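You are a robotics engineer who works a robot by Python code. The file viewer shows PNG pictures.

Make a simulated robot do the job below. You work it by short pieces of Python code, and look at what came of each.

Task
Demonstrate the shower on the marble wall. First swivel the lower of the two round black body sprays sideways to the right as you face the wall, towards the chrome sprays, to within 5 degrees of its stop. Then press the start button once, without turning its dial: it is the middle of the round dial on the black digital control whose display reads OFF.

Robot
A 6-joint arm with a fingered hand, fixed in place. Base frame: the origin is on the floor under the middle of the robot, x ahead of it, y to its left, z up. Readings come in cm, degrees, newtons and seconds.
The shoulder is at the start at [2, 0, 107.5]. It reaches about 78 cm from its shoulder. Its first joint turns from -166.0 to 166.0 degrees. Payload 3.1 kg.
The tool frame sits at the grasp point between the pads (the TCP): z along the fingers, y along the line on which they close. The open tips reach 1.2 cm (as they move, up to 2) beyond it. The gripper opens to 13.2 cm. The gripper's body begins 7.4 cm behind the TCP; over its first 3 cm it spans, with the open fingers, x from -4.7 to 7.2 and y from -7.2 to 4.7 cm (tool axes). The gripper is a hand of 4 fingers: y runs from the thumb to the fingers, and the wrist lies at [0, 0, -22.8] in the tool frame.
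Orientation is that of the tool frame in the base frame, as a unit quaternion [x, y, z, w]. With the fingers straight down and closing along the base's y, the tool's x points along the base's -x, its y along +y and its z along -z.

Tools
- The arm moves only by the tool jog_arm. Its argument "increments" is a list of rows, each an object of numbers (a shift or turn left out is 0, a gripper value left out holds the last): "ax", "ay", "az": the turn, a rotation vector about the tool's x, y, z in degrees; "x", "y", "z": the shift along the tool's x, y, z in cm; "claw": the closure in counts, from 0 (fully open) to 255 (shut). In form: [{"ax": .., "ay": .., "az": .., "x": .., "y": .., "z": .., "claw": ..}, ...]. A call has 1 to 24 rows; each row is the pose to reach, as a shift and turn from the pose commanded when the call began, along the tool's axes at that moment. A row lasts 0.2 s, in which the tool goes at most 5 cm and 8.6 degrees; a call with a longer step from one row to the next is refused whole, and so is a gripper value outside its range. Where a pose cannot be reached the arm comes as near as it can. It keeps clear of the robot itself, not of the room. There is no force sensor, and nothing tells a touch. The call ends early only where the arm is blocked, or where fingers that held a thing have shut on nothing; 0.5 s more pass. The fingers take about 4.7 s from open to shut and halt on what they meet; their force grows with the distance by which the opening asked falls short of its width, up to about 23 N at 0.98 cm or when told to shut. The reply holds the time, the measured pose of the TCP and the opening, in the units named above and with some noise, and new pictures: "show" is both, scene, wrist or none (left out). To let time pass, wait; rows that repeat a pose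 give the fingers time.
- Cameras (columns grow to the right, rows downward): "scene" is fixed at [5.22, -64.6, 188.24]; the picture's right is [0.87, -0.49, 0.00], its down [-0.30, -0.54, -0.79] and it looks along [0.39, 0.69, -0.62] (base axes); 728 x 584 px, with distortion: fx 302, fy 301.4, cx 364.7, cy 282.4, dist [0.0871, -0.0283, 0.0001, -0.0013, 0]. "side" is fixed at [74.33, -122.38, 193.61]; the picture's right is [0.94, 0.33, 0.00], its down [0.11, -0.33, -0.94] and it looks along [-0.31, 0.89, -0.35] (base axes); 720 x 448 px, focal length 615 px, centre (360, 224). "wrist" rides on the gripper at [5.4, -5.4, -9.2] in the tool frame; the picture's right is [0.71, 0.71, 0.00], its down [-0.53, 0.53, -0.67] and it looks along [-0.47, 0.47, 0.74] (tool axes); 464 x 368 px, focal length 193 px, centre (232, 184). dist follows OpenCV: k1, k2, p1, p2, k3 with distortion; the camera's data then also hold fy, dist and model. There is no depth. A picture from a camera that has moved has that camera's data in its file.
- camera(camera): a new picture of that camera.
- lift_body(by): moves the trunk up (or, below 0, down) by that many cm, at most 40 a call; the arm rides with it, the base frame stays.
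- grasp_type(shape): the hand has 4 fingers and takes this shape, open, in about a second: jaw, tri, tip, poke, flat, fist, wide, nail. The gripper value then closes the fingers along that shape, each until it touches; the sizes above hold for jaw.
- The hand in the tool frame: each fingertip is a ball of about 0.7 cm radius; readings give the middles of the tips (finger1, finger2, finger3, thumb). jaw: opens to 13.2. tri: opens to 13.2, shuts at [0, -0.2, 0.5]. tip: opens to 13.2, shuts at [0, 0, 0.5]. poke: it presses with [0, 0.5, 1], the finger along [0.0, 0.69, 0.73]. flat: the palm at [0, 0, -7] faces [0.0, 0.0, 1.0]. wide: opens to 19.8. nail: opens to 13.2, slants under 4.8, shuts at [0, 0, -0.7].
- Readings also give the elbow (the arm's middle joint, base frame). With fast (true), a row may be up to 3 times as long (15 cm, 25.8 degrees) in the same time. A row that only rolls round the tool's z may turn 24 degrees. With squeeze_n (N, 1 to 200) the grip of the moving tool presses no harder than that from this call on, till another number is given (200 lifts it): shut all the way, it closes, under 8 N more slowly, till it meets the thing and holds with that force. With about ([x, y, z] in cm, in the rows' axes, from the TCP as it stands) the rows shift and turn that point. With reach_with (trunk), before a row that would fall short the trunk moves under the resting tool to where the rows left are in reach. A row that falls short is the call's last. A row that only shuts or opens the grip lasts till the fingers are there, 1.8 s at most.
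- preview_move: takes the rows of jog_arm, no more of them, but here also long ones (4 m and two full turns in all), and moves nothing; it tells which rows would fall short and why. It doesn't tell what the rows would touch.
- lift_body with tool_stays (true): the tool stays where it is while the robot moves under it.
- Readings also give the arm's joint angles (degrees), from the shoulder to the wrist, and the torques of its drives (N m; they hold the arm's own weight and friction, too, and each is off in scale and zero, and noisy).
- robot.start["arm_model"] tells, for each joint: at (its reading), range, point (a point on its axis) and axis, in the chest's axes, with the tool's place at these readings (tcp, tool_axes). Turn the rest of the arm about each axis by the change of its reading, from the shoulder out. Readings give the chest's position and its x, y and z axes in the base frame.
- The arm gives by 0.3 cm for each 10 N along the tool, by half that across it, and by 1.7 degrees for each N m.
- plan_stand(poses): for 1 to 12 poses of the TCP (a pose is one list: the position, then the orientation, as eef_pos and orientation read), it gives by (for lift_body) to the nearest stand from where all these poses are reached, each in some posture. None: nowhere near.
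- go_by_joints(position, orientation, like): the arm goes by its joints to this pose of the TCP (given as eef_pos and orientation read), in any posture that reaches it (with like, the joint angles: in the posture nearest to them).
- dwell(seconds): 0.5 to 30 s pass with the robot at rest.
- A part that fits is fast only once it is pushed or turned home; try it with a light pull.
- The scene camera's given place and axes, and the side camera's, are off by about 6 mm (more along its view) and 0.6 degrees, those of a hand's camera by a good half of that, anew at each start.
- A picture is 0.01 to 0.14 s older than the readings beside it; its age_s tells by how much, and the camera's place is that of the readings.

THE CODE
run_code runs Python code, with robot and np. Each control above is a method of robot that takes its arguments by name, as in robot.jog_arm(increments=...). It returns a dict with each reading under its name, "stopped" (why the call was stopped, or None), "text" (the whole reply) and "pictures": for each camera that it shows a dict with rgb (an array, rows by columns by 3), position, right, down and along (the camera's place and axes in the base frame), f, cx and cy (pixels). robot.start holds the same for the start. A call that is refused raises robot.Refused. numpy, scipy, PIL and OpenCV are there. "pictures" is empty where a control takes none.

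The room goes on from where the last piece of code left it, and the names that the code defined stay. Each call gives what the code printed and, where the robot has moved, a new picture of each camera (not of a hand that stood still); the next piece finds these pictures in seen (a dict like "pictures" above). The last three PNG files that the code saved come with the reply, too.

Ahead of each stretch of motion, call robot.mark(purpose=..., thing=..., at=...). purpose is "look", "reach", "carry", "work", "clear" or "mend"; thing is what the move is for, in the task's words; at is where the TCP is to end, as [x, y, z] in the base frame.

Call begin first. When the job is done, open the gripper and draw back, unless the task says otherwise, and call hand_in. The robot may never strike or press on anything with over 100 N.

Request:
begin()

```text
The code runs in /workdir/runs/start0.
time: 0.0
eef_pos: [43.94, 3.1, 118.83]
orientation: [0.001, 1.0, 0.0, 0.0]
opening: 13.17
shape: jaw
fingertips: [[7.26, 0.05, 0.47], [0.01, 7.19, 0.52], [-7.2, 0.04, 0.54], [-0.03, -7.33, 0.55]]
joint angles: [-4.2, 34.2, 0.0, 33.7, 0.0, 112.1, -85.8]
joint torques: [-0.41, -12.29, 0.56, -3.65, 0.01, 0.04, -0.1]
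elbow: [20.3, 1.39, 128.15]
trunk travel left (down, up): [-19.9, 18.7]
chest position: [-0.04, 0.08, 107.65]
chest axes: [[1.0, 0.0, -0.0006], [0.0, 1.0, -0.0004], [0.0006, 0.0004, 1.0]]
at 0 s; pictures: scene, wrist, side
```

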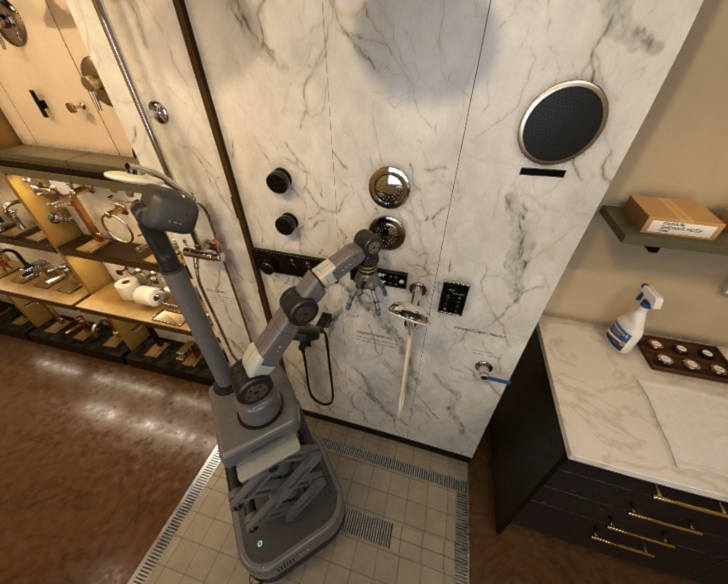

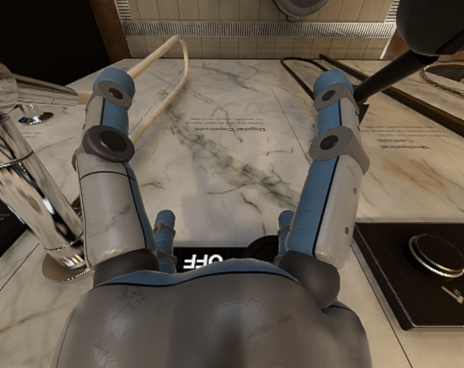

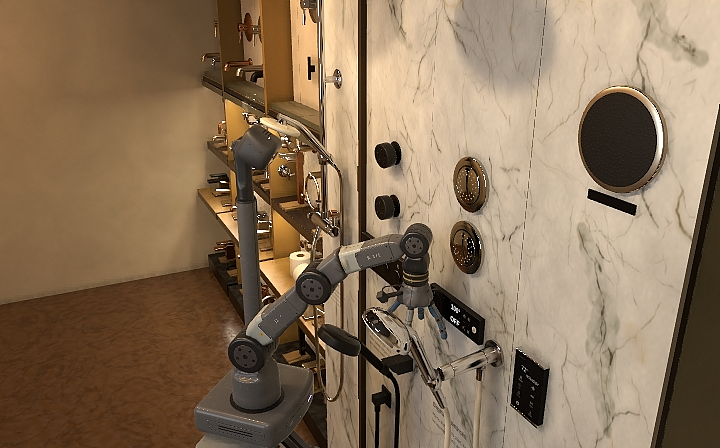

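```python
import numpy as np, cv2
from PIL import Image
s=robot.start
for k,v in s.items():
    if k!='pictures': print(k, v)
for k,p in s['pictures'].items():
    print(k,{a:(b if a!='rgb' else b.shape) for a,b in p.items()})
def crop(p,box,sc,name):
    im=Image.fromarray(p['rgb']).crop(box); im=im.resize((im.width*sc,im.height*sc),Image.BICUBIC); im.save(name)
P=s['pictures']
crop(P['scene'],(240,140,480,360),5,'a.png')
crop(P['side'],(340,120,560,400),4,'b.png')
crop(P['wrist'],(0,0,464,368),2,'c.png')
```

```text
stopped None
text time: 0.0
eef_pos: [43.94, 3.1, 118.83]
orientation: [0.001, 1.0, 0.0, 0.0]
opening: 13.17
shape: jaw
fingertips: [[7.26, 0.05, 0.47], [0.01, 7.19, 0.52], [-7.2, 0.04, 0.54], [-0.03, -7.33, 0.55]]
joint angles: [-4.2, 34.2, 0.0, 33.7, 0.0, 112.1, -85.8]
joint torques: [-0.41, -12.29, 0.56, -3.65, 0.01, 0.04, -0.1]
elbow: [20.3, 1.39, 128.15]
trunk travel left (down, up): [-19.9, 18.7]
chest position: [-0.04, 0.08, 107.65]
chest axes: [[1.0, 0.0, -0.0006], [0.0, 1.0, -0.0004], [0.0006, 0.0004, 1.0]]
time 0.0
eef_pos [43.94, 3.1, 118.83]
orientation [0.001, 1.0, 0.0, 0.0]
opening 13.17
shape jaw
fingertips [[7.26, 0.05, 0.47], [0.01, 7.19, 0.52], [-7.2, 0.04, 0.54], [-0.03, -7.33, 0.55]]
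joint angles [-4.2, 34.2, 0.0, 33.7, 0.0, 112.1, -85.8]
joint torques [-0.41, -12.29, 0.56, -3.65, 0.01, 0.04, -0.1]
elbow [20.3, 1.39, 128.15]
trunk travel left (down, up) [-19.9, 18.7]
chest position [-0.04, 0.08, 107.65]
chest axes [[1.0, 0.0, -0.0006], [0.0, 1.0, -0.0004], [0.0006, 0.0004, 1.0]]
arm_model {'at': [-4.16, 34.18, 0.0, 33.75, -0.01, 112.08, -85.84], 'range': [[-164.0, 164.0], [-84.0, 118.0], [0.0, 0.0], [2.0, 147.0], [-164.0, 164.0], [-115.0, 115.0], [-172.0, 172.0]], 'point': [[1.94, -0.04, -15.28], [1.94, -0.04, -0.17], [6.55, 0.29, 6.65], [20.09, 1.27, 20.67], [26.82, 1.76, 27.04], [43.8, 2.99, 33.96], [43.81, 2.99, 26.96]], 'axis': [[0.0006, 0.0004, -1.0], [-0.0725, 0.9974, 0.0004], [0.0, 0.0, 0.0], [-0.0725, 0.9974, 0.0004], [0.9241, 0.0671, 0.3763], [-0.0725, 0.9974, 0.0003], [0.0005, 0.0003, -1.0]], 'slides': [False, False, False, False, False, False, False], 'tcp': [43.82, 3.0, 11.17], 'tool_axes': [[-1.0, 0.0, -0.0005], [0.0, 1.0, 0.0003], [0.0005, 0.0003, -1.0]]}
scene {'position': array([  5.22, -64.6 , 188.24]), 'right': array([ 0.8707, -0.4919,  0.    ]), 'down': array([-0.3032, -0.5367, -0.7875]), 'along': array([ 0.3873,  0.6856, -0.6164]), 'f': 302.0, 'cx': 364.7, 'cy': 282.4, 'fy': 301.4, 'dist': array([ 0.0871, -0.0283,  0.0001, -0.0013,  0.    ]), 'model': 'radial', 'age_s': 0.074, 'rgb': (584, 728, 3)}
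wrist {'position': array([ 38.52,  -2.19, 128.31]), 'right': array([-7.070e-01,  7.072e-01, -2.000e-04]), 'down': array([0.5257, 0.5256, 0.6688]), 'along': array([ 0.4731,  0.4727, -0.7434]), 'f': 193.0, 'cx': 232.0, 'cy': 184.0, 'age_s': 0.027, 'rgb': (368, 464, 3)}
side {'position': array([  74.33, -122.38,  193.61]), 'right': array([0.9439, 0.3303, 0.    ]), 'down': array([ 0.1141, -0.3261, -0.9384]), 'along': array([-0.3099,  0.8858, -0.3455]), 'f': 615.4, 'cx': 360.0, 'cy': 224.0, 'age_s': 0.06, 'rgb': (448, 720, 3)}
at 0 s; pictures: a.png, b.png, c.png
```

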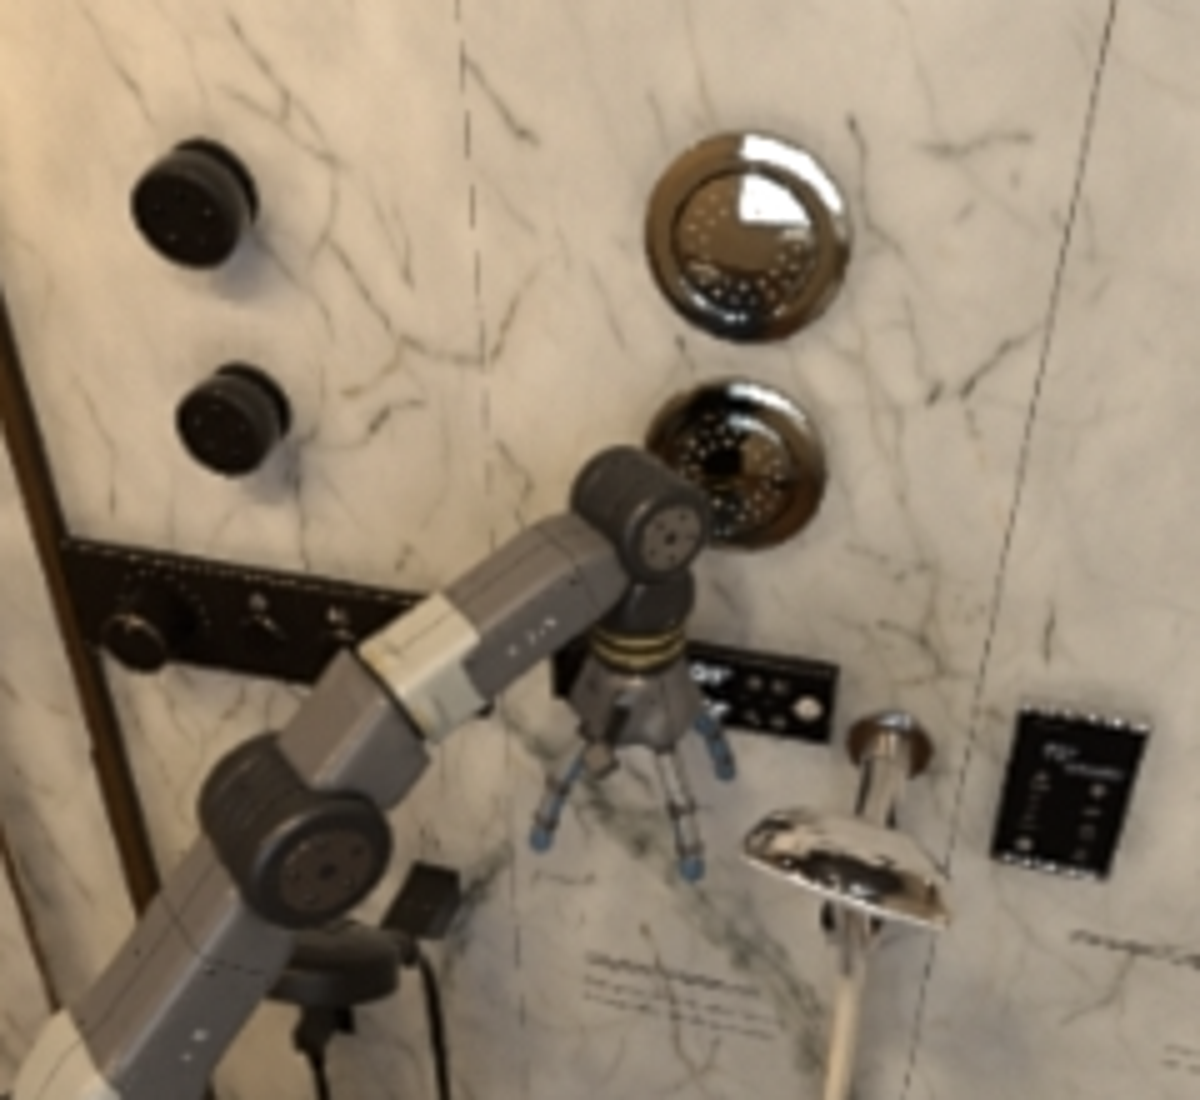

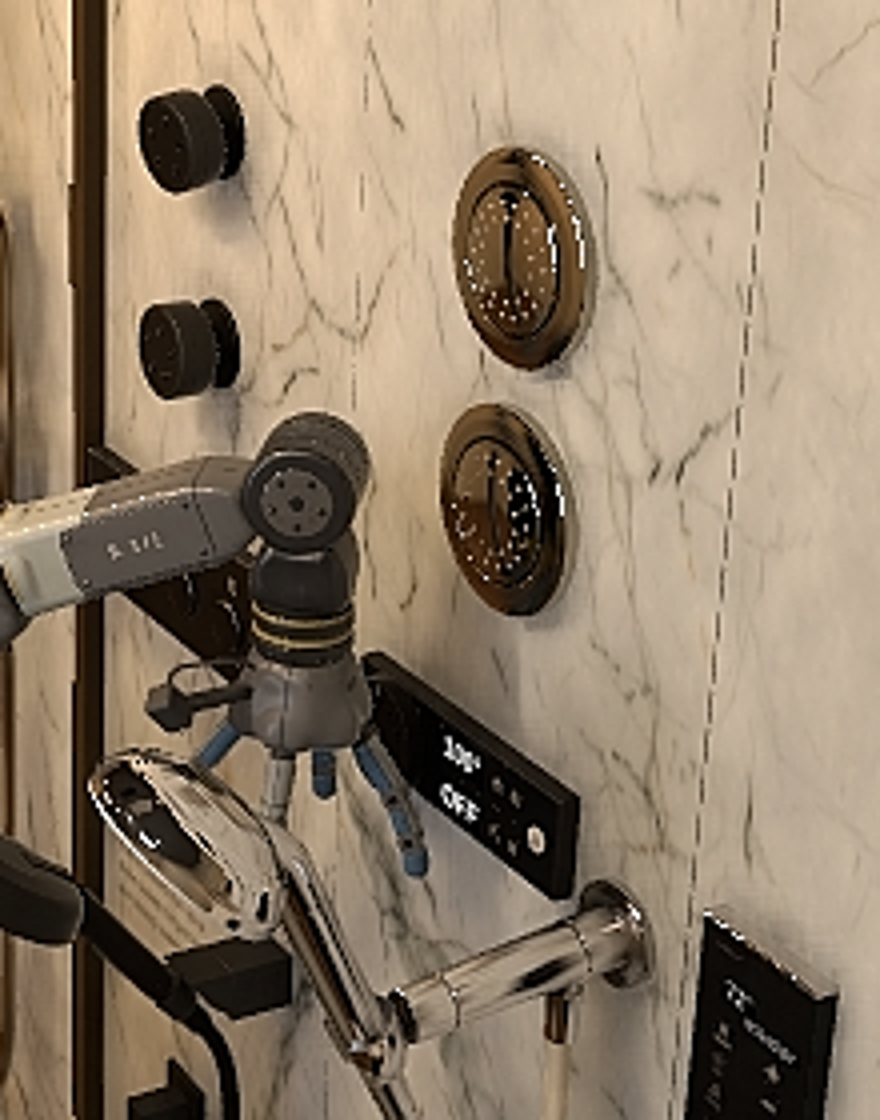

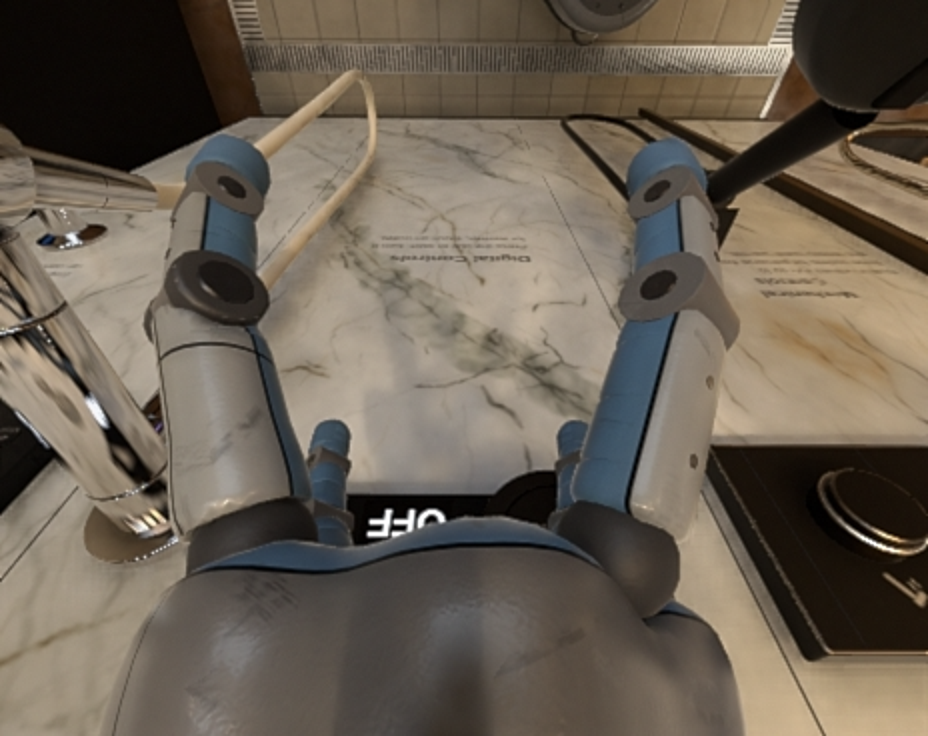

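```python
from scipy.spatial.transform import Rotation as R
from scipy.optimize import least_squares
np.set_printoptions(precision=2,suppress=True)
def K(p): return np.array([[p['f'],0,p['cx']],[0,p.get('fy',p['f']),p['cy']],[0,0,1.]])
def Rm(p): return np.array([p['right'],p['down'],p['along']],float)
def ray(p,uv):
    d=p.get('dist',None)
    x=cv2.undistortPoints(np.array([[uv]],float),K(p),np.array(d,float) if d is not None else None)[0,0]
    v=Rm(p).T@np.array([x[0],x[1],1.]); return np.array(p['position'],float),v/np.linalg.norm(v)
def proj(p,X):
    X=np.atleast_2d(np.array(X,float)); c=(X-p['position'])@Rm(p).T
    d=p.get('dist',None)
    uv,_=cv2.projectPoints(c,np.zeros(3),np.zeros(3),K(p),np.array(d,float) if d is not None else None)
    return uv[:,0]
def tri(obs):
    A=np.zeros((3,3));b=np.zeros(3)
    for p,uv in obs:
        o,d=ray(p,uv);M=np.eye(3)-np.outer(d,d);A+=M;b+=M@o
    X=np.linalg.solve(A,b)
    return X,[np.round(proj(p,X)[0]-uv,1) for p,uv in obs]
sc=lambda x,y:(240+x/5-.5,140+y/5-.5)
sd=lambda x,y:(340+x/4-.5,120+y/4-.5)
pts={'up face':((178,218),(163,145)),'low face':((217,430),(160,352)),'chrome up':((745,237),(513,258)),'chrome low':((735,467),(497,512)),
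'dig TR':((838,667),(570,800)),'dig BR':((828,742),(560,898)),'dig white':((808,708),(536,840)),'flange':((890,745),(618,935)),'steam TL':((1020,712),(706,918)),'steam TR':((1150,728),(826,1000)),
'wristjoint':((670,538),(297,503)),'tip thumb':((691,868),(275,835)),'tip f3':((724,768),(417,865)),'chrome head':((845,865),(185,845))}
for k,(a,b) in pts.items():
    print(k,*tri([(P['scene'],sc(*a)),(P['side'],sd(*b))]))
print(tri([(P['scene'],(562,122)),(P['side'],(620,139))]))
print(tri([(P['scene'],(521,168)),(P['side'],(588,190))]))
print(tri([(P['scene'],(565,171)),(P['side'],(636,205))]))
# floor edge
def onz(p,uv,z=0):
    o,d=ray(p,uv);return o+d*(z-o[2])/d[2]
for uv in [(150,58.5),(250,59.5),(370,60)]: print(onz(P['wrist'],uv))
for uv in [(305,413),(470,460)]: print(onz(P['scene'],uv))
```

```text
up face [ 26.92  29.38 154.37] [array([-0. ,  0.1]), array([ 0.1, -0.1])]
low face [ 26.82  29.67 139.92] [array([-0. ,  0.4]), array([ 0.2, -0.4])]
chrome up [ 53.9    7.49 155.47] [array([-0. ,  0.5]), array([ 0.2, -0.7])]
chrome low [ 53.94   7.36 140.53] [array([-0. ,  0.5]), array([ 0.3, -0.7])]
dig TR [ 59.85   2.08 125.85] [array([-0. ,  0.3]), array([ 0.2, -0.4])]
dig BR [ 59.66   2.08 119.36] [array([ 0. , -0.1]), array([-0.1,  0.1])]
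dig white [ 58.03   2.68 122.58] [array([-0. ,  0.1]), array([ 0.1, -0.2])]
flange [ 63.33  -0.42 119.25] [array([-0. ,  0.2]), array([ 0.2, -0.2])]
steam TL [ 68.25  -7.22 125.18] [array([ 0. , -0.2]), array([-0.1,  0.3])]
steam TR [ 74.6  -12.71 125.08] [array([ 0. , -0.1]), array([-0.1,  0.2])]
wristjoint [ 44.21  -0.73 142.68] [array([ 0. , -0.2]), array([-0. ,  0.2])]
tip thumb [ 43.71  -5.28 122.82] [array([ 0.6, -5.5]), array([-4.6,  6.4])]
tip f3 [ 51.28   2.9  119.57] [array([-0. ,  0.3]), array([ 0.3, -0.4])]
chrome head [ 43.98 -19.63 132.03] [array([-0.1,  1.3]), array([ 1. , -1.5])]
(array([ 81.4 , -19.05, 173.  ]), [array([-0.3,  1.1]), array([ 0.3, -1.4])])
(array([ 77.83, -15.38, 163.01]), [array([-0. ,  0.1]), array([ 0.1, -0.1])])
(array([ 84.87, -22.06, 163.02]), [array([ 0.2, -0.8]), array([-0.3,  1. ])])
[ 85.53 -20.65   0.  ]
[45.95 19.61  0.  ]
[-1.96 67.88  0.  ]
[22.93 44.72  0.  ]
[ 95.08 -27.03   0.  ]
at 0 s; pictures: none, as the robot has not moved
```

```python
def avg(cam,n=6):
    L=[robot.camera(camera=cam) for i in range(n)]
    ps=[r['pictures'][cam] for r in L]
    p=dict(ps[-1]); p['rgb']=np.mean([q['rgb'].astype(float) for q in ps],0)
    for k in ['position','right','down','along']: p[k]=np.mean([q[k] for q in ps],0)
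    return p
def crop(p,box,s,name=None,g=1.0):
    a=np.clip(255*(np.asarray(p['rgb'],float)/255)**g,0,255).astype(np.uint8)
    im=Image.fromarray(a).crop(box); im=im.resize((int(im.width*s),int(im.height*s)),Image.BICUBIC)
    if name: im.save(name)
    return im
A0={c:avg(c) for c in ['scene','side','wrist']}
r=robot.camera(camera='side'); print(r['text'])
crop(A0['scene'],(255,160,315,245),12,'a.png',0.5)
crop(A0['side'],(360,135,420,225),12,'b.png',0.5)
crop(A0['side'],(300,260,520,448),5,'c.png',0.55)
```

```text
taken
at 0 s; pictures: a.png, b.png, c.png
```

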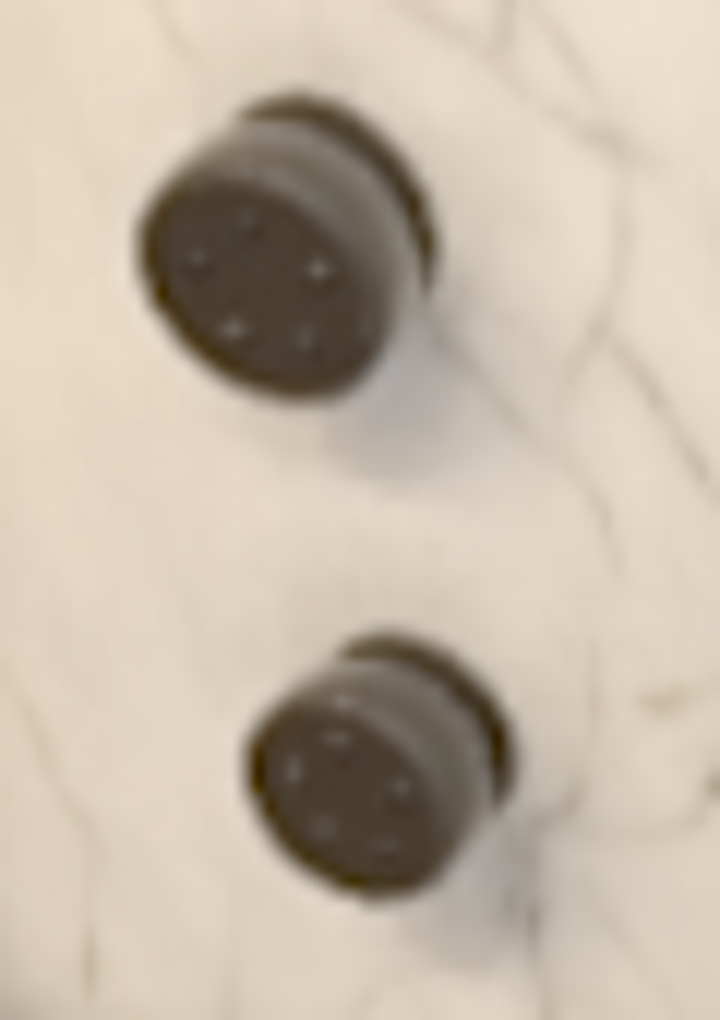

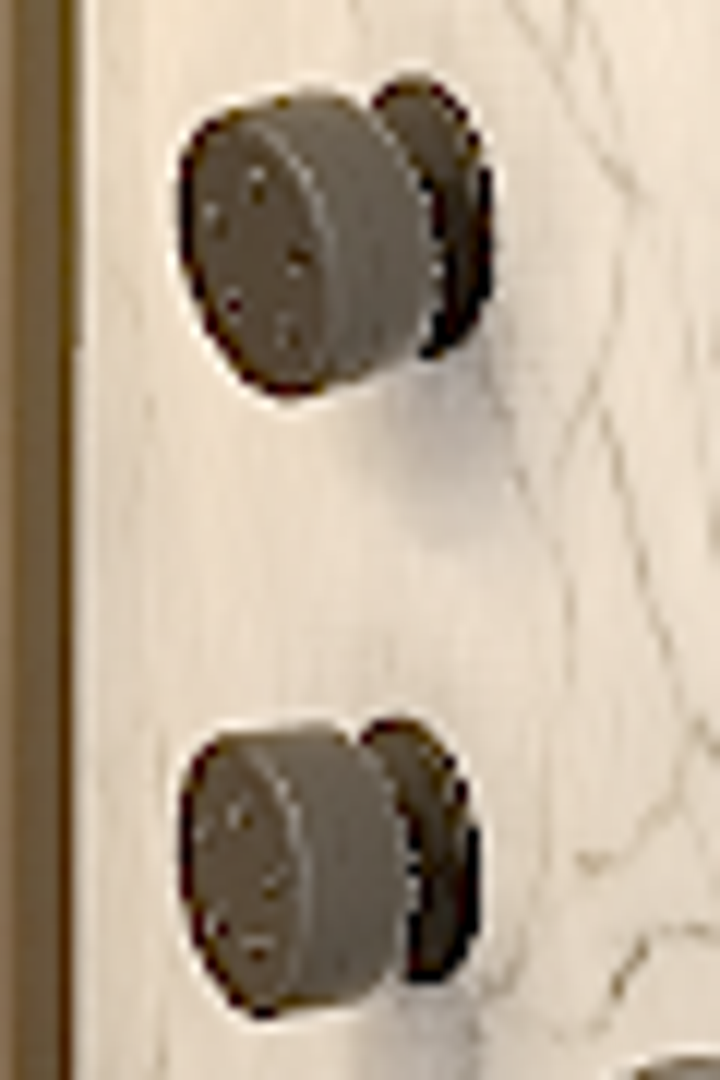

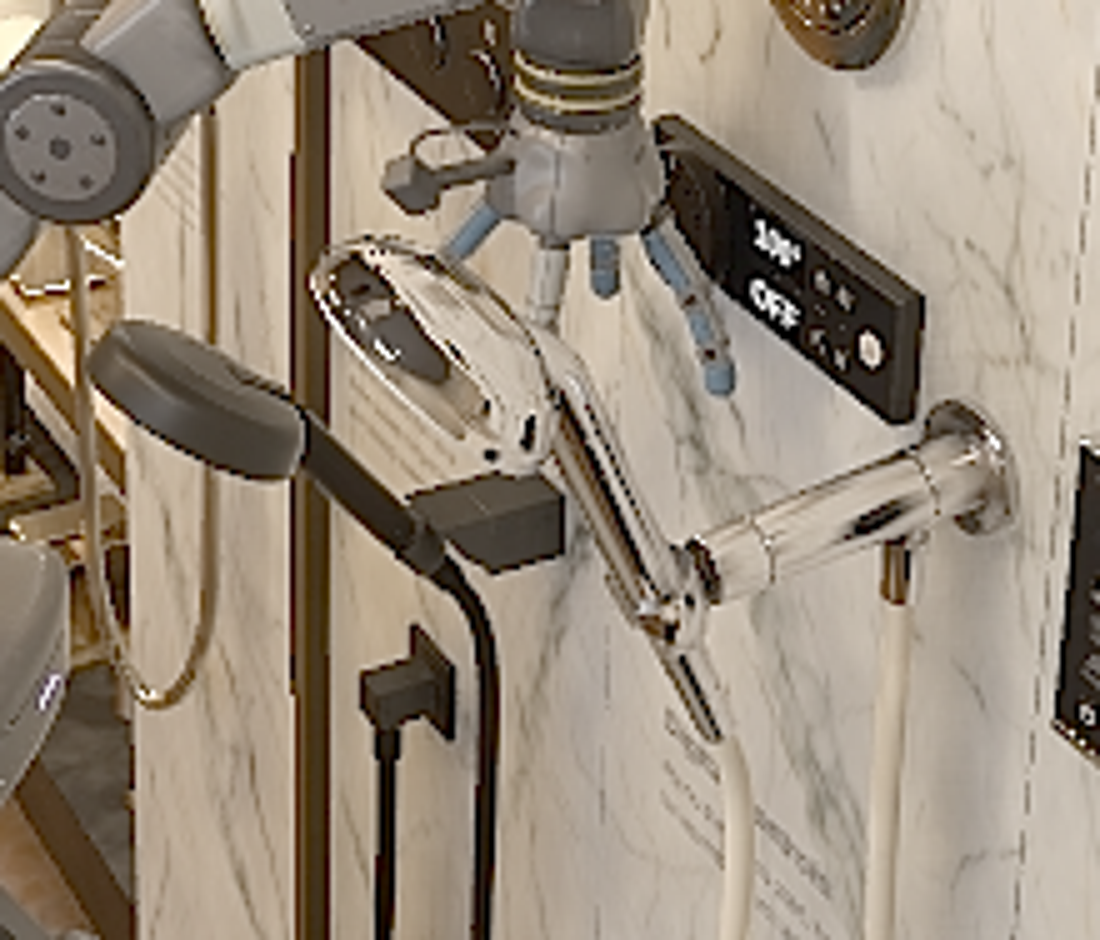

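```python
U=np.array([1,-1,0])/2**.5; N=np.array([1,1,0])/2**.5; Z=np.array([0,0,1.])
W=np.array([U,N,Z])
tw=lambda X:np.array(X)@W.T
fw=lambda x:np.array(x,float)@W
sc2=lambda x,y:(255+x/12-.5,160+y/12-.5)
sd2=lambda x,y:(360+x/12-.5,135+y/12-.5)
up_sc=[(247,224),(319,269),(305,337),(234,329),(196,259)]; up_sd=[(257,183),(298,262),(286,330),(232,300),(215,215)]
lo_sc=[(339,740),(401,787),(386,846),(324,827),(294,771)]; lo_sd=[(241,815),(272,880),(258,947),(215,925),(203,835)]
for a,b in [(up_sc,up_sd),(lo_sc,lo_sd)]:
    X=np.array([tri([(A0['scene'],sc2(*i)),(A0['side'],sd2(*j))])[0] for i,j in zip(a,b)])
    print(tw(X),tw(X.mean(0)))
print('black head',tw(tri([(A0['scene'],sc(325,962)),(A0['side'],(300+195/5,260+395/5))])[0]))
print('black bracket',tw(tri([(A0['scene'],sc(460,872)),(A0['side'],(300+563/5,260+497/5))])[0]))
for k,(a,b) in pts.items():
    print(k,tw(tri([(P['scene'],sc(*a)),(P['side'],sd(*b))])[0]))
# wall marks
for a,b in [((487,358),(354,340)),((935,397),(654,476)),((532,138),(402,128)),((852,120),(599,150)),((375,425),(277,388)),((1025,135),(714,200))]:
    X,e=tri([(P['scene'],sc(*a)),(P['side'],sd(*b))]);print('wall',tw(X),e)
def circ(c,ax,r,n=48):
    ax=np.array(ax,float);ax/=np.linalg.norm(ax);a=np.cross(ax,Z);a/=np.linalg.norm(a);b=np.cross(a,ax)
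    t=np.linspace(0,2*np.pi,n,endpoint=False)[:,None]
    return c+r*(np.cos(t)*a+np.sin(t)*b)
def edge(p,box,S=8):
    g=np.asarray(p['rgb'],float).mean(2)[box[1]:box[3],box[0]:box[2]]
    g=cv2.resize(g,None,fx=S,fy=S,interpolation=cv2.INTER_CUBIC)
    m=(g<85).astype(np.uint8)
    cs,_=cv2.findContours(m,cv2.RETR_EXTERNAL,cv2.CHAIN_APPROX_NONE)
    c=max(cs,key=len)[:,0].astype(float)
    return ((c+.5)/S-.5+box[:2])[::4]
def sdist(poly,Q):
    h=cv2.convexHull((poly*10).astype(np.float32))
    return np.array([-cv2.pointPolygonTest(h,(float(q[0]*10),float(q[1]*10)),True)/10 for q in Q])
E={('up','scene'):edge(A0['scene'],(260,163,298,198)),('lo','scene'):edge(A0['scene'],(270,207,305,240)),
   ('up','side'):edge(A0['side'],(371,137,406,172)),('lo','side'):edge(A0['side'],(371,190,404,222))}
def axis(yaw,pit=0):
    y=np.radians(yaw);p=np.radians(pit);return (-N*np.cos(y)+U*np.sin(y))*np.cos(p)+Z*np.sin(p)
def res(x):
    u,w,z1,z2,rf,rh,d0,d1,y1,y2,dv=x;out=[]
    for (k,c),Q in E.items():
        b=fw([u,w,z1 if k=='up' else z2]);a=axis(y1 if k=='up' else y2);pv=b-N*1.5
        fl=np.vstack([circ(b,N,rf),circ(b-N*.6,N,rf)]);hd=np.vstack([circ(pv+a*d0,a,rh),circ(pv+a*d1,a,rh)])
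        Q=Q+([0,dv] if c=='side' else [0,0])
        out.append(np.minimum(sdist(proj(A0[c],fl),Q),sdist(proj(A0[c],hd),Q)))
    return np.concatenate(out)
f=least_squares(res,[-1.7,45,154.4,140,3,3,1,4,0.1,-3,0.1],diff_step=None,x_scale=1,jac='3-point',loss='soft_l1',f_scale=.3) if False else None
from scipy.optimize import approx_fprime
def nls(fun,x0,h=0.02,**k):
    def jac(x):
        return np.array([(fun(x+h*e)-fun(x-h*e))/(2*h) for e in np.eye(len(x))]).T
    return least_squares(fun,np.array(x0,float),jac=jac,**k)
f=nls(res,[-1.7,45,154.4,140,3,3,1,4,0.1,-3,0.1],loss='soft_l1',f_scale=.3)
print(f.x,np.std(f.fun))
```

```text
[[ -1.4   39.78 155.99]
 [  0.22  40.02 154.75]
 [ -0.62  40.17 152.94]
 [ -2.3   39.68 153.21]
 [ -2.88  39.53 155.  ]] [ -1.39  39.84 154.38]
[[ -1.68  39.8  141.56]
 [  0.06  39.68 140.5 ]
 [ -0.79  39.77 138.57]
 [ -2.62  39.69 138.72]
 [ -3.09  39.54 140.62]] [ -1.63  39.7  139.99]
black head [  9.86  22.17 109.7 ]
black bracket [10.61 44.4  97.79]
up face [ -1.74  39.81 154.37]
low face [ -2.01  39.95 139.92]
chrome up [ 32.81  43.41 155.47]
chrome low [ 32.94  43.34 140.53]
dig TR [ 40.85  43.79 125.85]
dig BR [ 40.72  43.65 119.36]
dig white [ 39.14  42.93 122.58]
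flange [ 45.07  44.48 119.25]
steam TL [ 53.37  43.16 125.18]
steam TR [ 61.74  43.76 125.08]
wristjoint [ 31.78  30.75 142.68]
tip thumb [ 34.64  27.17 122.82]
tip f3 [ 34.21  38.31 119.57]
chrome head [ 44.98  17.22 132.03]
wall [ 16.12  43.99 145.66] [array([-0. ,  0.5]), array([ 0.2, -0.6])]
wall [ 44.81  44.42 146.61] [array([-0.,  0.]), array([ 0., -0.])]
wall [ 19.65  44.44 159.68] [array([-0. ,  0.2]), array([ 0.1, -0.2])]
wall [ 38.22  44.41 162.35] [array([ 0. , -0.5]), array([-0.1,  0.6])]
wall [  7.92  43.42 139.98] [array([-0. ,  0.5]), array([ 0.3, -0.6])]
wall [ 47.51  44.4  162.09] [array([-0. ,  0.1]), array([ 0.1, -0.1])]
[ -1.74  44.29 154.52 139.81   3.09   3.2    0.89   2.93  11.69   2.15
   0.14] 0.2541960692793722
at 0 s; pictures: none, as the robot has not moved
```

```python
am=s['arm_model']; q0=np.array(am['at']); rng=np.array(am['range'])
chest=np.array([0.05,0.08,107.65])
def fk(q,chest=chest,full=False):
    Rr=np.eye(3);t=np.zeros(3);ps=[]
    for i in range(7):
        p=np.array(am['point'][i]);a=np.array(am['axis'][i]);ps.append(Rr@p+t+chest)
        if i==2: continue
        Ri=R.from_rotvec(a/np.linalg.norm(a)*np.radians(q[i]-q0[i])).as_matrix()
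        t=Rr@(p-Ri@p)+t;Rr=Rr@Ri
    o=(Rr@np.array(am['tcp'])+t+chest,R.from_matrix(Rr@np.array(am['tool_axes']).T))
    return o+(ps,) if full else o
def ik(p,r,qi):
    idx=[0,1,3,4,5,6]
    def fn(x):
        q=np.zeros(7);q[idx]=x;a,b=fk(q);return np.r_[a-p,20*(b*r.inv()).as_rotvec()]
    f=least_squares(fn,np.clip(np.array(qi)[idx],rng[idx,0]+.01,rng[idx,1]-.01),bounds=(rng[idx,0],rng[idx,1]))
    q=np.zeros(7);q[idx]=f.x;return q,np.linalg.norm(f.fun)
cmdp=np.array([43.9,3.1,118.8]);cmdr=R.from_quat([0,1,0,0])
Rw=R.from_rotvec(U*np.pi/2)*cmdr
print(tw(Rw.as_matrix().T))
def rows_for(poses,claws=None):
    rows=[]
    for i,(p,r) in enumerate(poses):
        d=cmdr.inv().apply(p-cmdp);a=np.degrees((cmdr.inv()*r).as_rotvec())
        row=dict(x=d[0],y=d[1],z=d[2],ax=a[0],ay=a[1],az=a[2]);row={k:round(float(v),3) for k,v in row.items()}
        if claws is not None: row['claw']=int(round(claws[i]))
        rows.append(row)
    return rows
def check(poses,qi):
    q=qi;pp,pr=cmdp,cmdr
    for p,r in poses:
        q,e=ik(p,r,q);ps=fk(q,full=True)[2]
        print(tw(p),q.round(0),round(e,2),'elb',tw(ps[3]).round(0),'wr',tw(ps[5]).round(0),'step',round(np.linalg.norm(p-pp),1),round(np.degrees((r*pr.inv()).magnitude()),1));pp,pr=p,r
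    return q
def bez(C,t):
    C=[np.array(c,float) for c in C]
    while len(C)>1: C=[a*(1-t)+b*t for a,b in zip(C,C[1:])]
    return C[0]
ease=lambda t:0.5*t+0.5*(3*t*t-2*t**3)
n=18
C=[tw(cmdp),[26,30,132],[8,30,139.3],[-1.7,33,139.3]]
path1=[(fw(bez(C,ease(i/n))),R.from_rotvec(U*np.pi/2*ease(i/n))*cmdr) for i in range(1,n+1)]
q=check(path1,q0)
print(robot.preview_move(increments=rows_for(path1))['text'])
pv=fw([-1.7,42.8,139.3])
sw=[(pv+R.from_rotvec(Z*np.radians(a)).apply(-N*3),R.from_rotvec(Z*np.radians(a))*Rw) for a in range(0,41,10)]
q=check(sw,q)
q=check([(fw([25,33,121.5]),Rw),(fw([25,41,121.5]),Rw)],q)
print(robot.preview_move(increments=rows_for(path1+sw))['text'])
```

```text
[[-0.71 -0.   -0.71]
 [-0.71  0.    0.71]
 [ 0.    1.   -0.  ]]
[ 28.53  32.93 120.06] [ -3.  31.   0.  36.   2. 111. -86.] 0.0 elb [ 13.  14. 129.] wr [ 29.  32. 143.] step 1.3 2.9
[ 28.    32.58 121.58] [ -2.  27.   0.  39.   5. 109. -86.] 0.0 elb [ 12.  13. 130.] wr [ 28.  30. 144.] step 1.7 3.6
[ 27.2   32.21 123.31] [ -1.  23.   0.  43.   8. 106. -87.] 0.0 elb [ 11.  11. 131.] wr [ 27.  28. 146.] step 1.9 4.3
[ 26.11  31.84 125.15] [  1.  18.   0.  47.  11. 104. -87.] 0.0 elb [ 10.  10. 133.] wr [ 26.  26. 147.] step 2.2 4.8
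[ 24.68  31.5  127.05] [  2.  12.   0.  52.  15. 100. -87.] 0.0 elb [  8.   8. 134.] wr [ 25.  23. 148.] step 2.4 5.3
[ 22.94  31.21 128.94] [  3.   6.   0.  58.  20.  97. -87.] 0.0 elb [  6.   6. 134.] wr [ 23.  21. 149.] step 2.6 5.7
[ 20.9   30.98 130.76] [  3.  -0.   0.  64.  24.  93. -87.] 0.0 elb [  4.   4. 135.] wr [ 21.  19. 150.] step 2.7 6.0
[ 18.61  30.84 132.46] [  4.  -6.   0.  70.  28.  89. -87.] 0.0 elb [  2.   2. 135.] wr [ 19.  17. 150.] step 2.9 6.1
[ 16.14  30.78 134.  ] [  3. -13.   0.  76.  32.  84. -87.] 0.0 elb [ -1.  -0. 135.] wr [ 16.  15. 150.] step 2.9 6.2
[ 13.58  30.81 135.35] [  1. -19.   0.  83.  35.  78. -86.] 0.0 elb [ -3.  -3. 135.] wr [ 14.  13. 150.] step 2.9 6.2
[ 11.    30.93 136.49] [ -2. -25.   0.  89.  37.  72. -85.] 0.0 elb [ -4.  -5. 134.] wr [ 11.  12. 149.] step 2.8 6.1
[  8.5   31.13 137.41] [ -8. -31.   0.  95.  37.  64. -82.] 0.0 elb [ -5.  -7. 133.] wr [  8.  11. 148.] step 2.7 6.0
[  6.14  31.39 138.13] [-16. -35.   0. 100.  34.  54. -78.] 0.0 elb [ -5. -10. 132.] wr [  6.  10. 146.] step 2.5 5.7
[  4.    31.71 138.64] [-28. -39.   0. 106.  25.  43. -69.] 0.0 elb [ -3. -13. 131.] wr [  4.  10. 145.] step 2.2 5.3
[  2.12  32.05 138.99] [-40. -41.   0. 110.  10.  33. -54.] 0.0 elb [ -0. -14. 130.] wr [  2.  10. 143.] step 1.9 4.8
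[  0.54  32.39 139.18] [-51. -43.   0. 114. -13.  26. -33.] 0.0 elb [  3. -15. 130.] wr [  1.  10. 142.] step 1.6 4.3
[ -0.74  32.72 139.28] [-59. -43.   0. 117. -37.  23.  -9.] 0.0 elb [  5. -14. 130.] wr [ -1.  10. 140.] step 1.3 3.6
[ -1.7  33.  139.3] [-64. -43.   0. 120. -57.  23.  10.] 0.0 elb [  7. -14. 130.] wr [ -2.  10. 139.] step 1.0 2.9
every row is in reach
fingertips at the last pose, as now bent (base frame): [[18.9, 28.4, 134.3], [18.9, 28.4, 144.4], [26.1, 21.2, 144.4], [26.1, 21.2, 134.2]]
[ -1.7  39.8 139.3] [-56. -30.   0. 113. -61.  13.  16.] 0.0 elb [  3.  -9. 133.] wr [ -2.  17. 139.] step 37.4 90.0
[ -1.18  39.85 139.3 ] [ -40.  -29.    0.  113. -111.  -16.   67.] 0.0 elb [  0.  -9. 133.] wr [  3.  17. 139.] step 0.5 10.0
[ -0.67  39.98 139.3 ] [-26. -25.   0. 110. -96. -39.  52.] 0.0 elb [ -1.  -7. 134.] wr [  7.  19. 139.] step 0.5 10.0
[ -0.2  40.2 139.3] [-18. -18.   0. 105. -92. -57.  48.] 0.0 elb [ -1.  -3. 135.] wr [ 11.  20. 139.] step 0.5 10.0
[  0.23  40.5  139.3 ] [-13. -10.   0.  98. -91. -72.  47.] 0.0 elb [  1.   0. 135.] wr [ 15.  23. 139.] step 0.5 10.0
[ 25.   33.  121.5] [ 25.  -4.   0. 131. -77. -74.   6.] 0.0 elb [  3.   2. 135.] wr [ 25.  10. 121.] step 4.7 90.0
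[ 25.   41.  121.5] [ 10.   4.   0. 122. -67. -62.   3.] 0.0 elb [  6.   4. 135.] wr [ 25.  18. 121.] step 8.0 0.0
would fall short: row 20, 21, 22, 23 (row 20: the arm can't take that pose from this posture; short by 0.3 cm and 6.0 degrees; another posture of the arm reaches the last pose; with reach_with the robot looks for a place from which the rows are in reach)
fingertips at the last pose, as now bent (base frame): [[23.7, 29.4, 134.3], [23.7, 29.4, 144.4], [33.9, 28.5, 144.4], [34.0, 28.5, 134.2]]
at 0 s; pictures: scene, wrist, side
```

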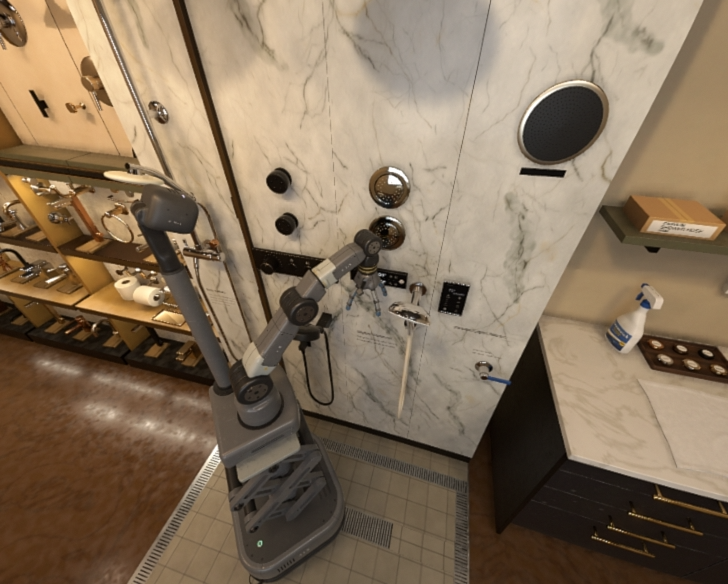

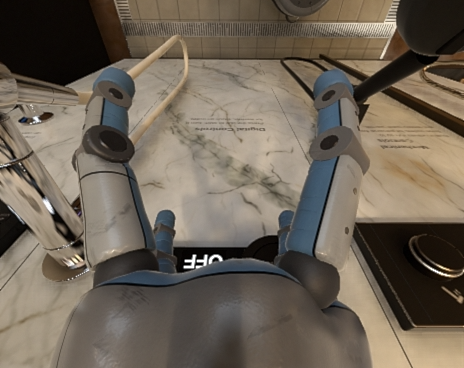

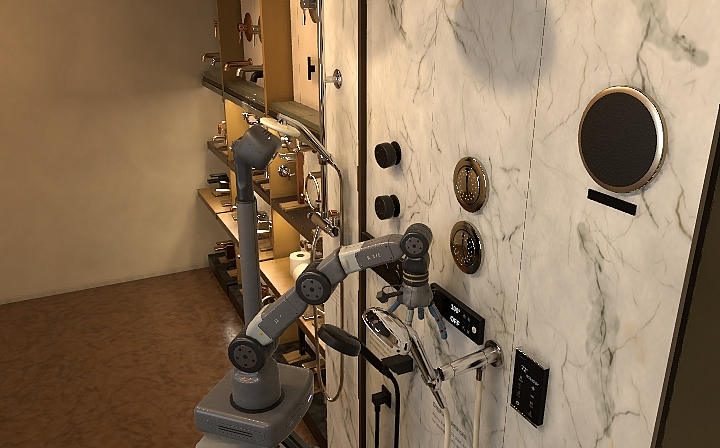

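```python
LOG=[]
def go(poses,claws=None,**k):
    global cmdp,cmdr
    r=robot.jog_arm(increments=rows_for(poses,claws),**k)
    cmdp,cmdr=poses[-1]
    LOG.append(r);rep(r);return r
def rep(r):
    print(r['text']);print('stopped',r['stopped'])
    print('tcp wall',tw(r['eef_pos']),'cmd',tw(cmdp),'rot err (wall axes)',tw(np.degrees((R.from_quat(r['orientation'])*cmdr.inv()).as_rotvec())))
robot.mark(purpose='reach',thing='lower round black body spray',at=[round(float(v),1) for v in path1[-1][0]])
r=go(path1,[70*i/n for i in range(1,n+1)])
A1={c:avg(c) for c in ['scene','side','wrist']}
crop(A1['wrist'],(0,0,464,368),2.5,'a.png',0.6)
crop(A1['scene'],(340,255,420,300),14,'b.png',0.5)
crop(A1['side'],(420,275,495,350),14,'c.png',0.5)
```

```text
time: 4.5
eef_pos: [22.11, 24.49, 139.43]
orientation: [0.001, 0.706, 0.499, 0.502]
opening: 9.57
shape: jaw
fingertips: [[5.46, 0.01, 0.43], [0.0, 5.39, 0.62], [-5.35, -0.07, 0.59], [0.04, -5.49, 0.62]]
joint angles: [-64.8, -43.1, 0.0, 120.0, -58.4, 23.7, 10.9]
joint torques: [-0.25, 1.57, 0.64, -4.8, -0.22, -0.49, -0.16]
elbow: [-4.84, -14.88, 129.74]
joints allow a turn about the tool's z of: [160.0, -180.0]
trunk travel left (down, up): [-19.9, 18.7]
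chest position: [-0.04, -0.04, 107.68]
chest axes: [[1.0, 0.0, 0.0], [0.0, 1.0, -0.0003], [0.0, 0.0003, 1.0]]
stopped None
tcp wall [ -1.68  32.95 139.43] cmd [ -1.7  33.  139.3] rot err (wall axes) [ 0.15 -0.09 -0.25]
at 5 s; pictures: scene, wrist, side, a.png, b.png, c.png
```

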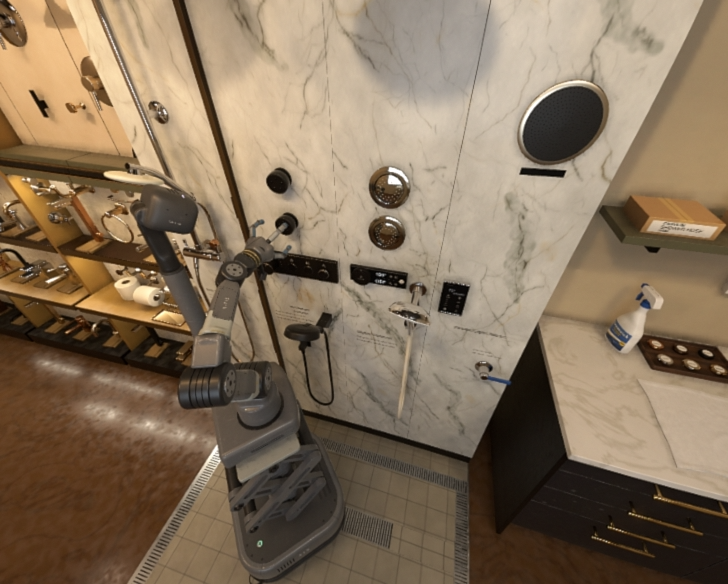

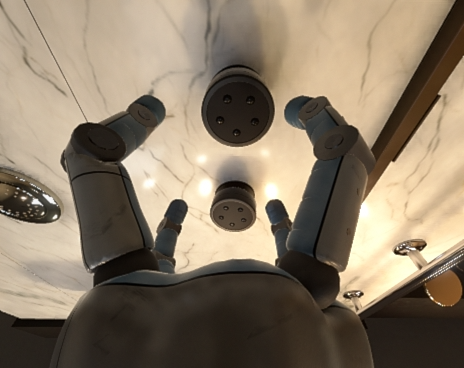

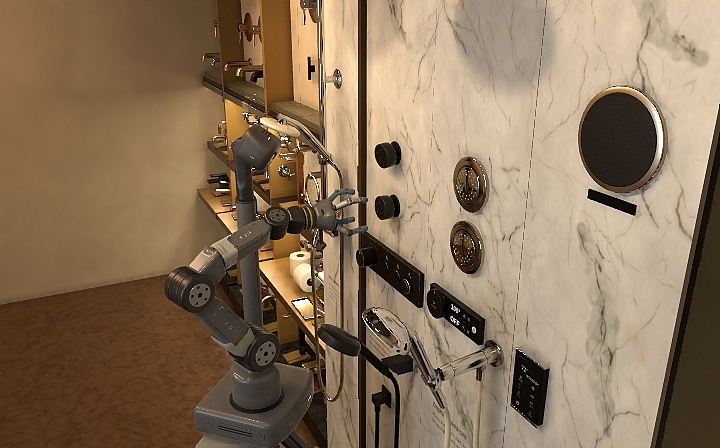

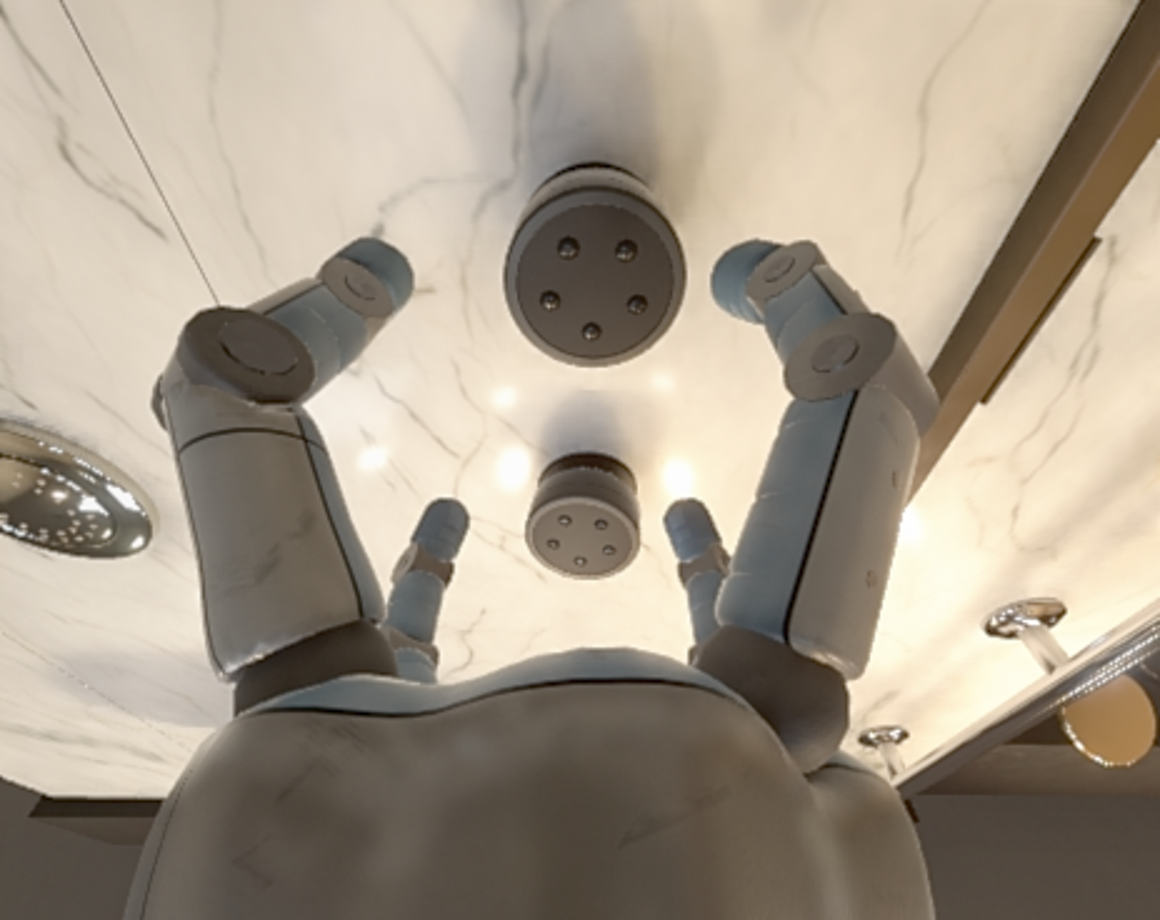

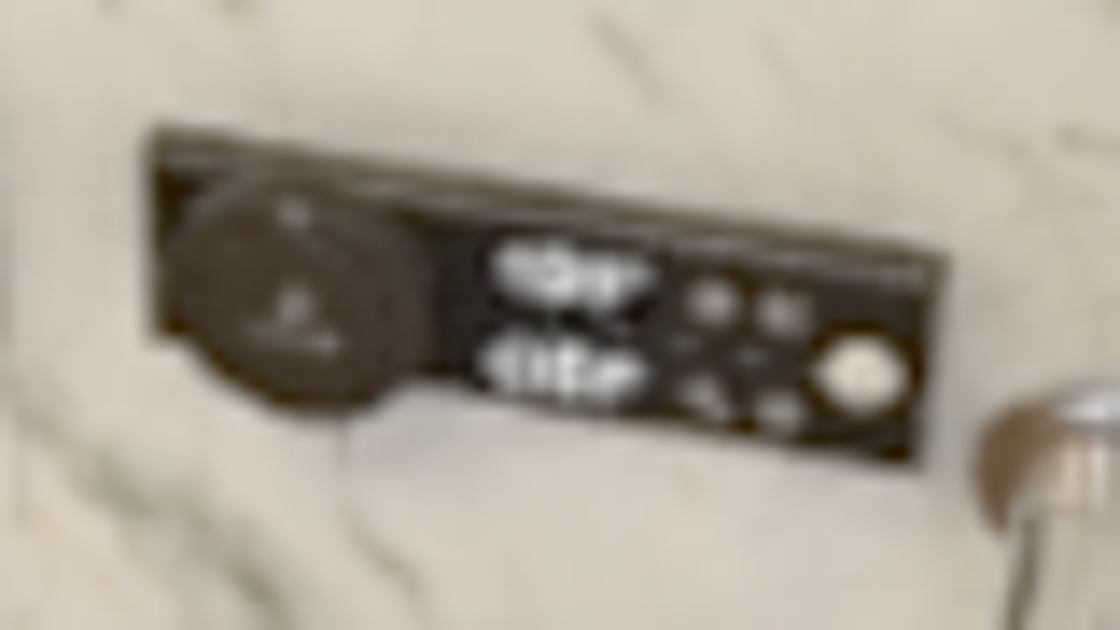

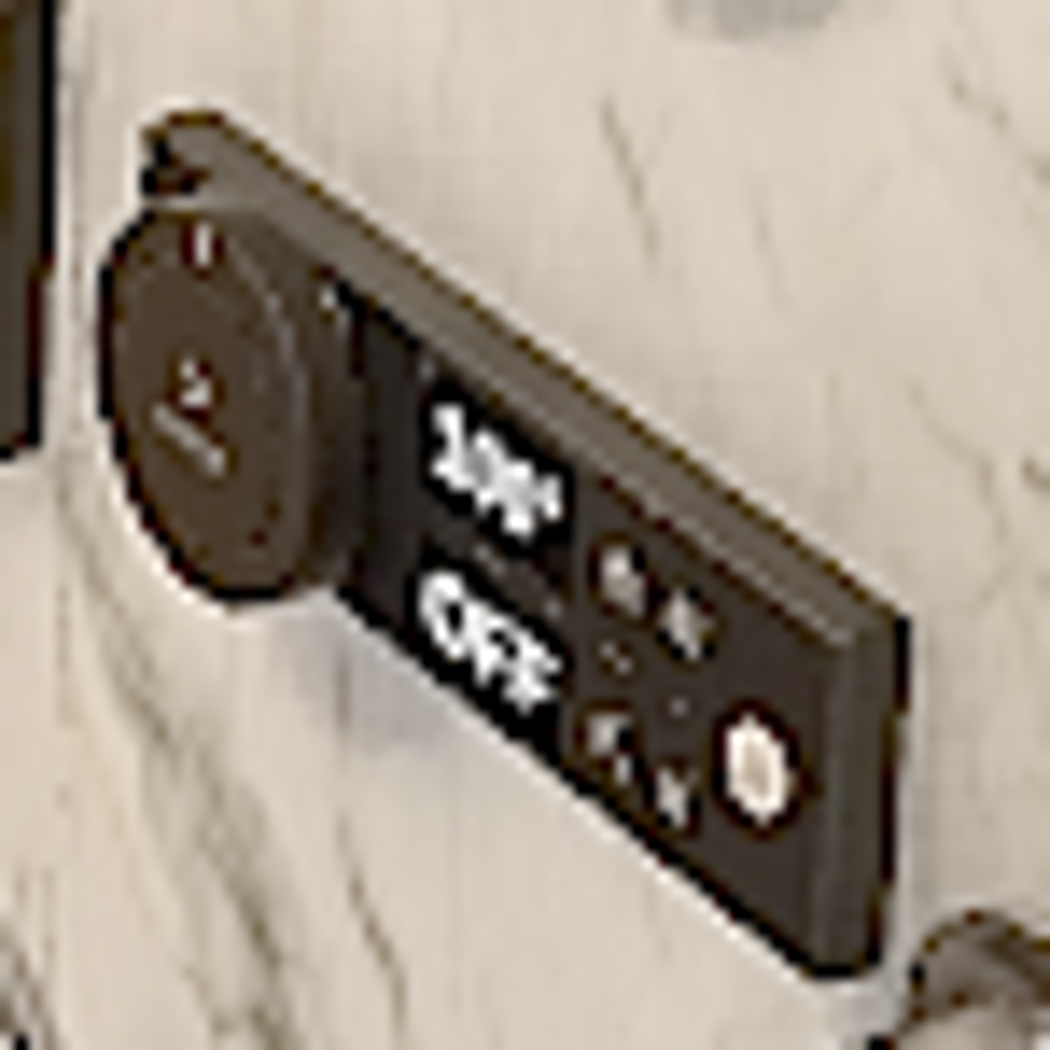

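```python
from PIL import ImageDraw
def tips(r):
    return np.array(r['eef_pos'])+R.from_quat(r['orientation']).apply(r['fingertips'])
def over(p,box,S,name,Xs=(),g=.6,uvs=()):
    im=crop(p,box,S,None,g);d=ImageDraw.Draw(im)
    for L,col in [(proj(p,Xs) if len(Xs) else [],'red'),(uvs,'lime')]:
        for uv in L:
            x,y=(np.array(uv)+.5-box[:2])*S;d.ellipse([x-2,y-2,x+2,y+2],fill=col)
    im.save(name)
r1=r
over(A1['side'],(320,175,410,245),12,'a.png',tips(r1))
over(A1['scene'],(240,205,310,270),14,'b.png',tips(r1))
crop(A1['wrist'],(185,55,290,240),6,'c.png',.5)
print(proj(A1['wrist'],tips(r1)),A1['wrist']['position'],tw(A1['wrist']['position']))
```

```text
[[307.86 110.08]
 [280.48 208.31]
 [181.33 208.13]
 [154.32 107.8 ]] [ 15.54  18.05 131.85] [ -1.77  23.75 131.85]
at 5 s; pictures: a.png, b.png, c.png
```

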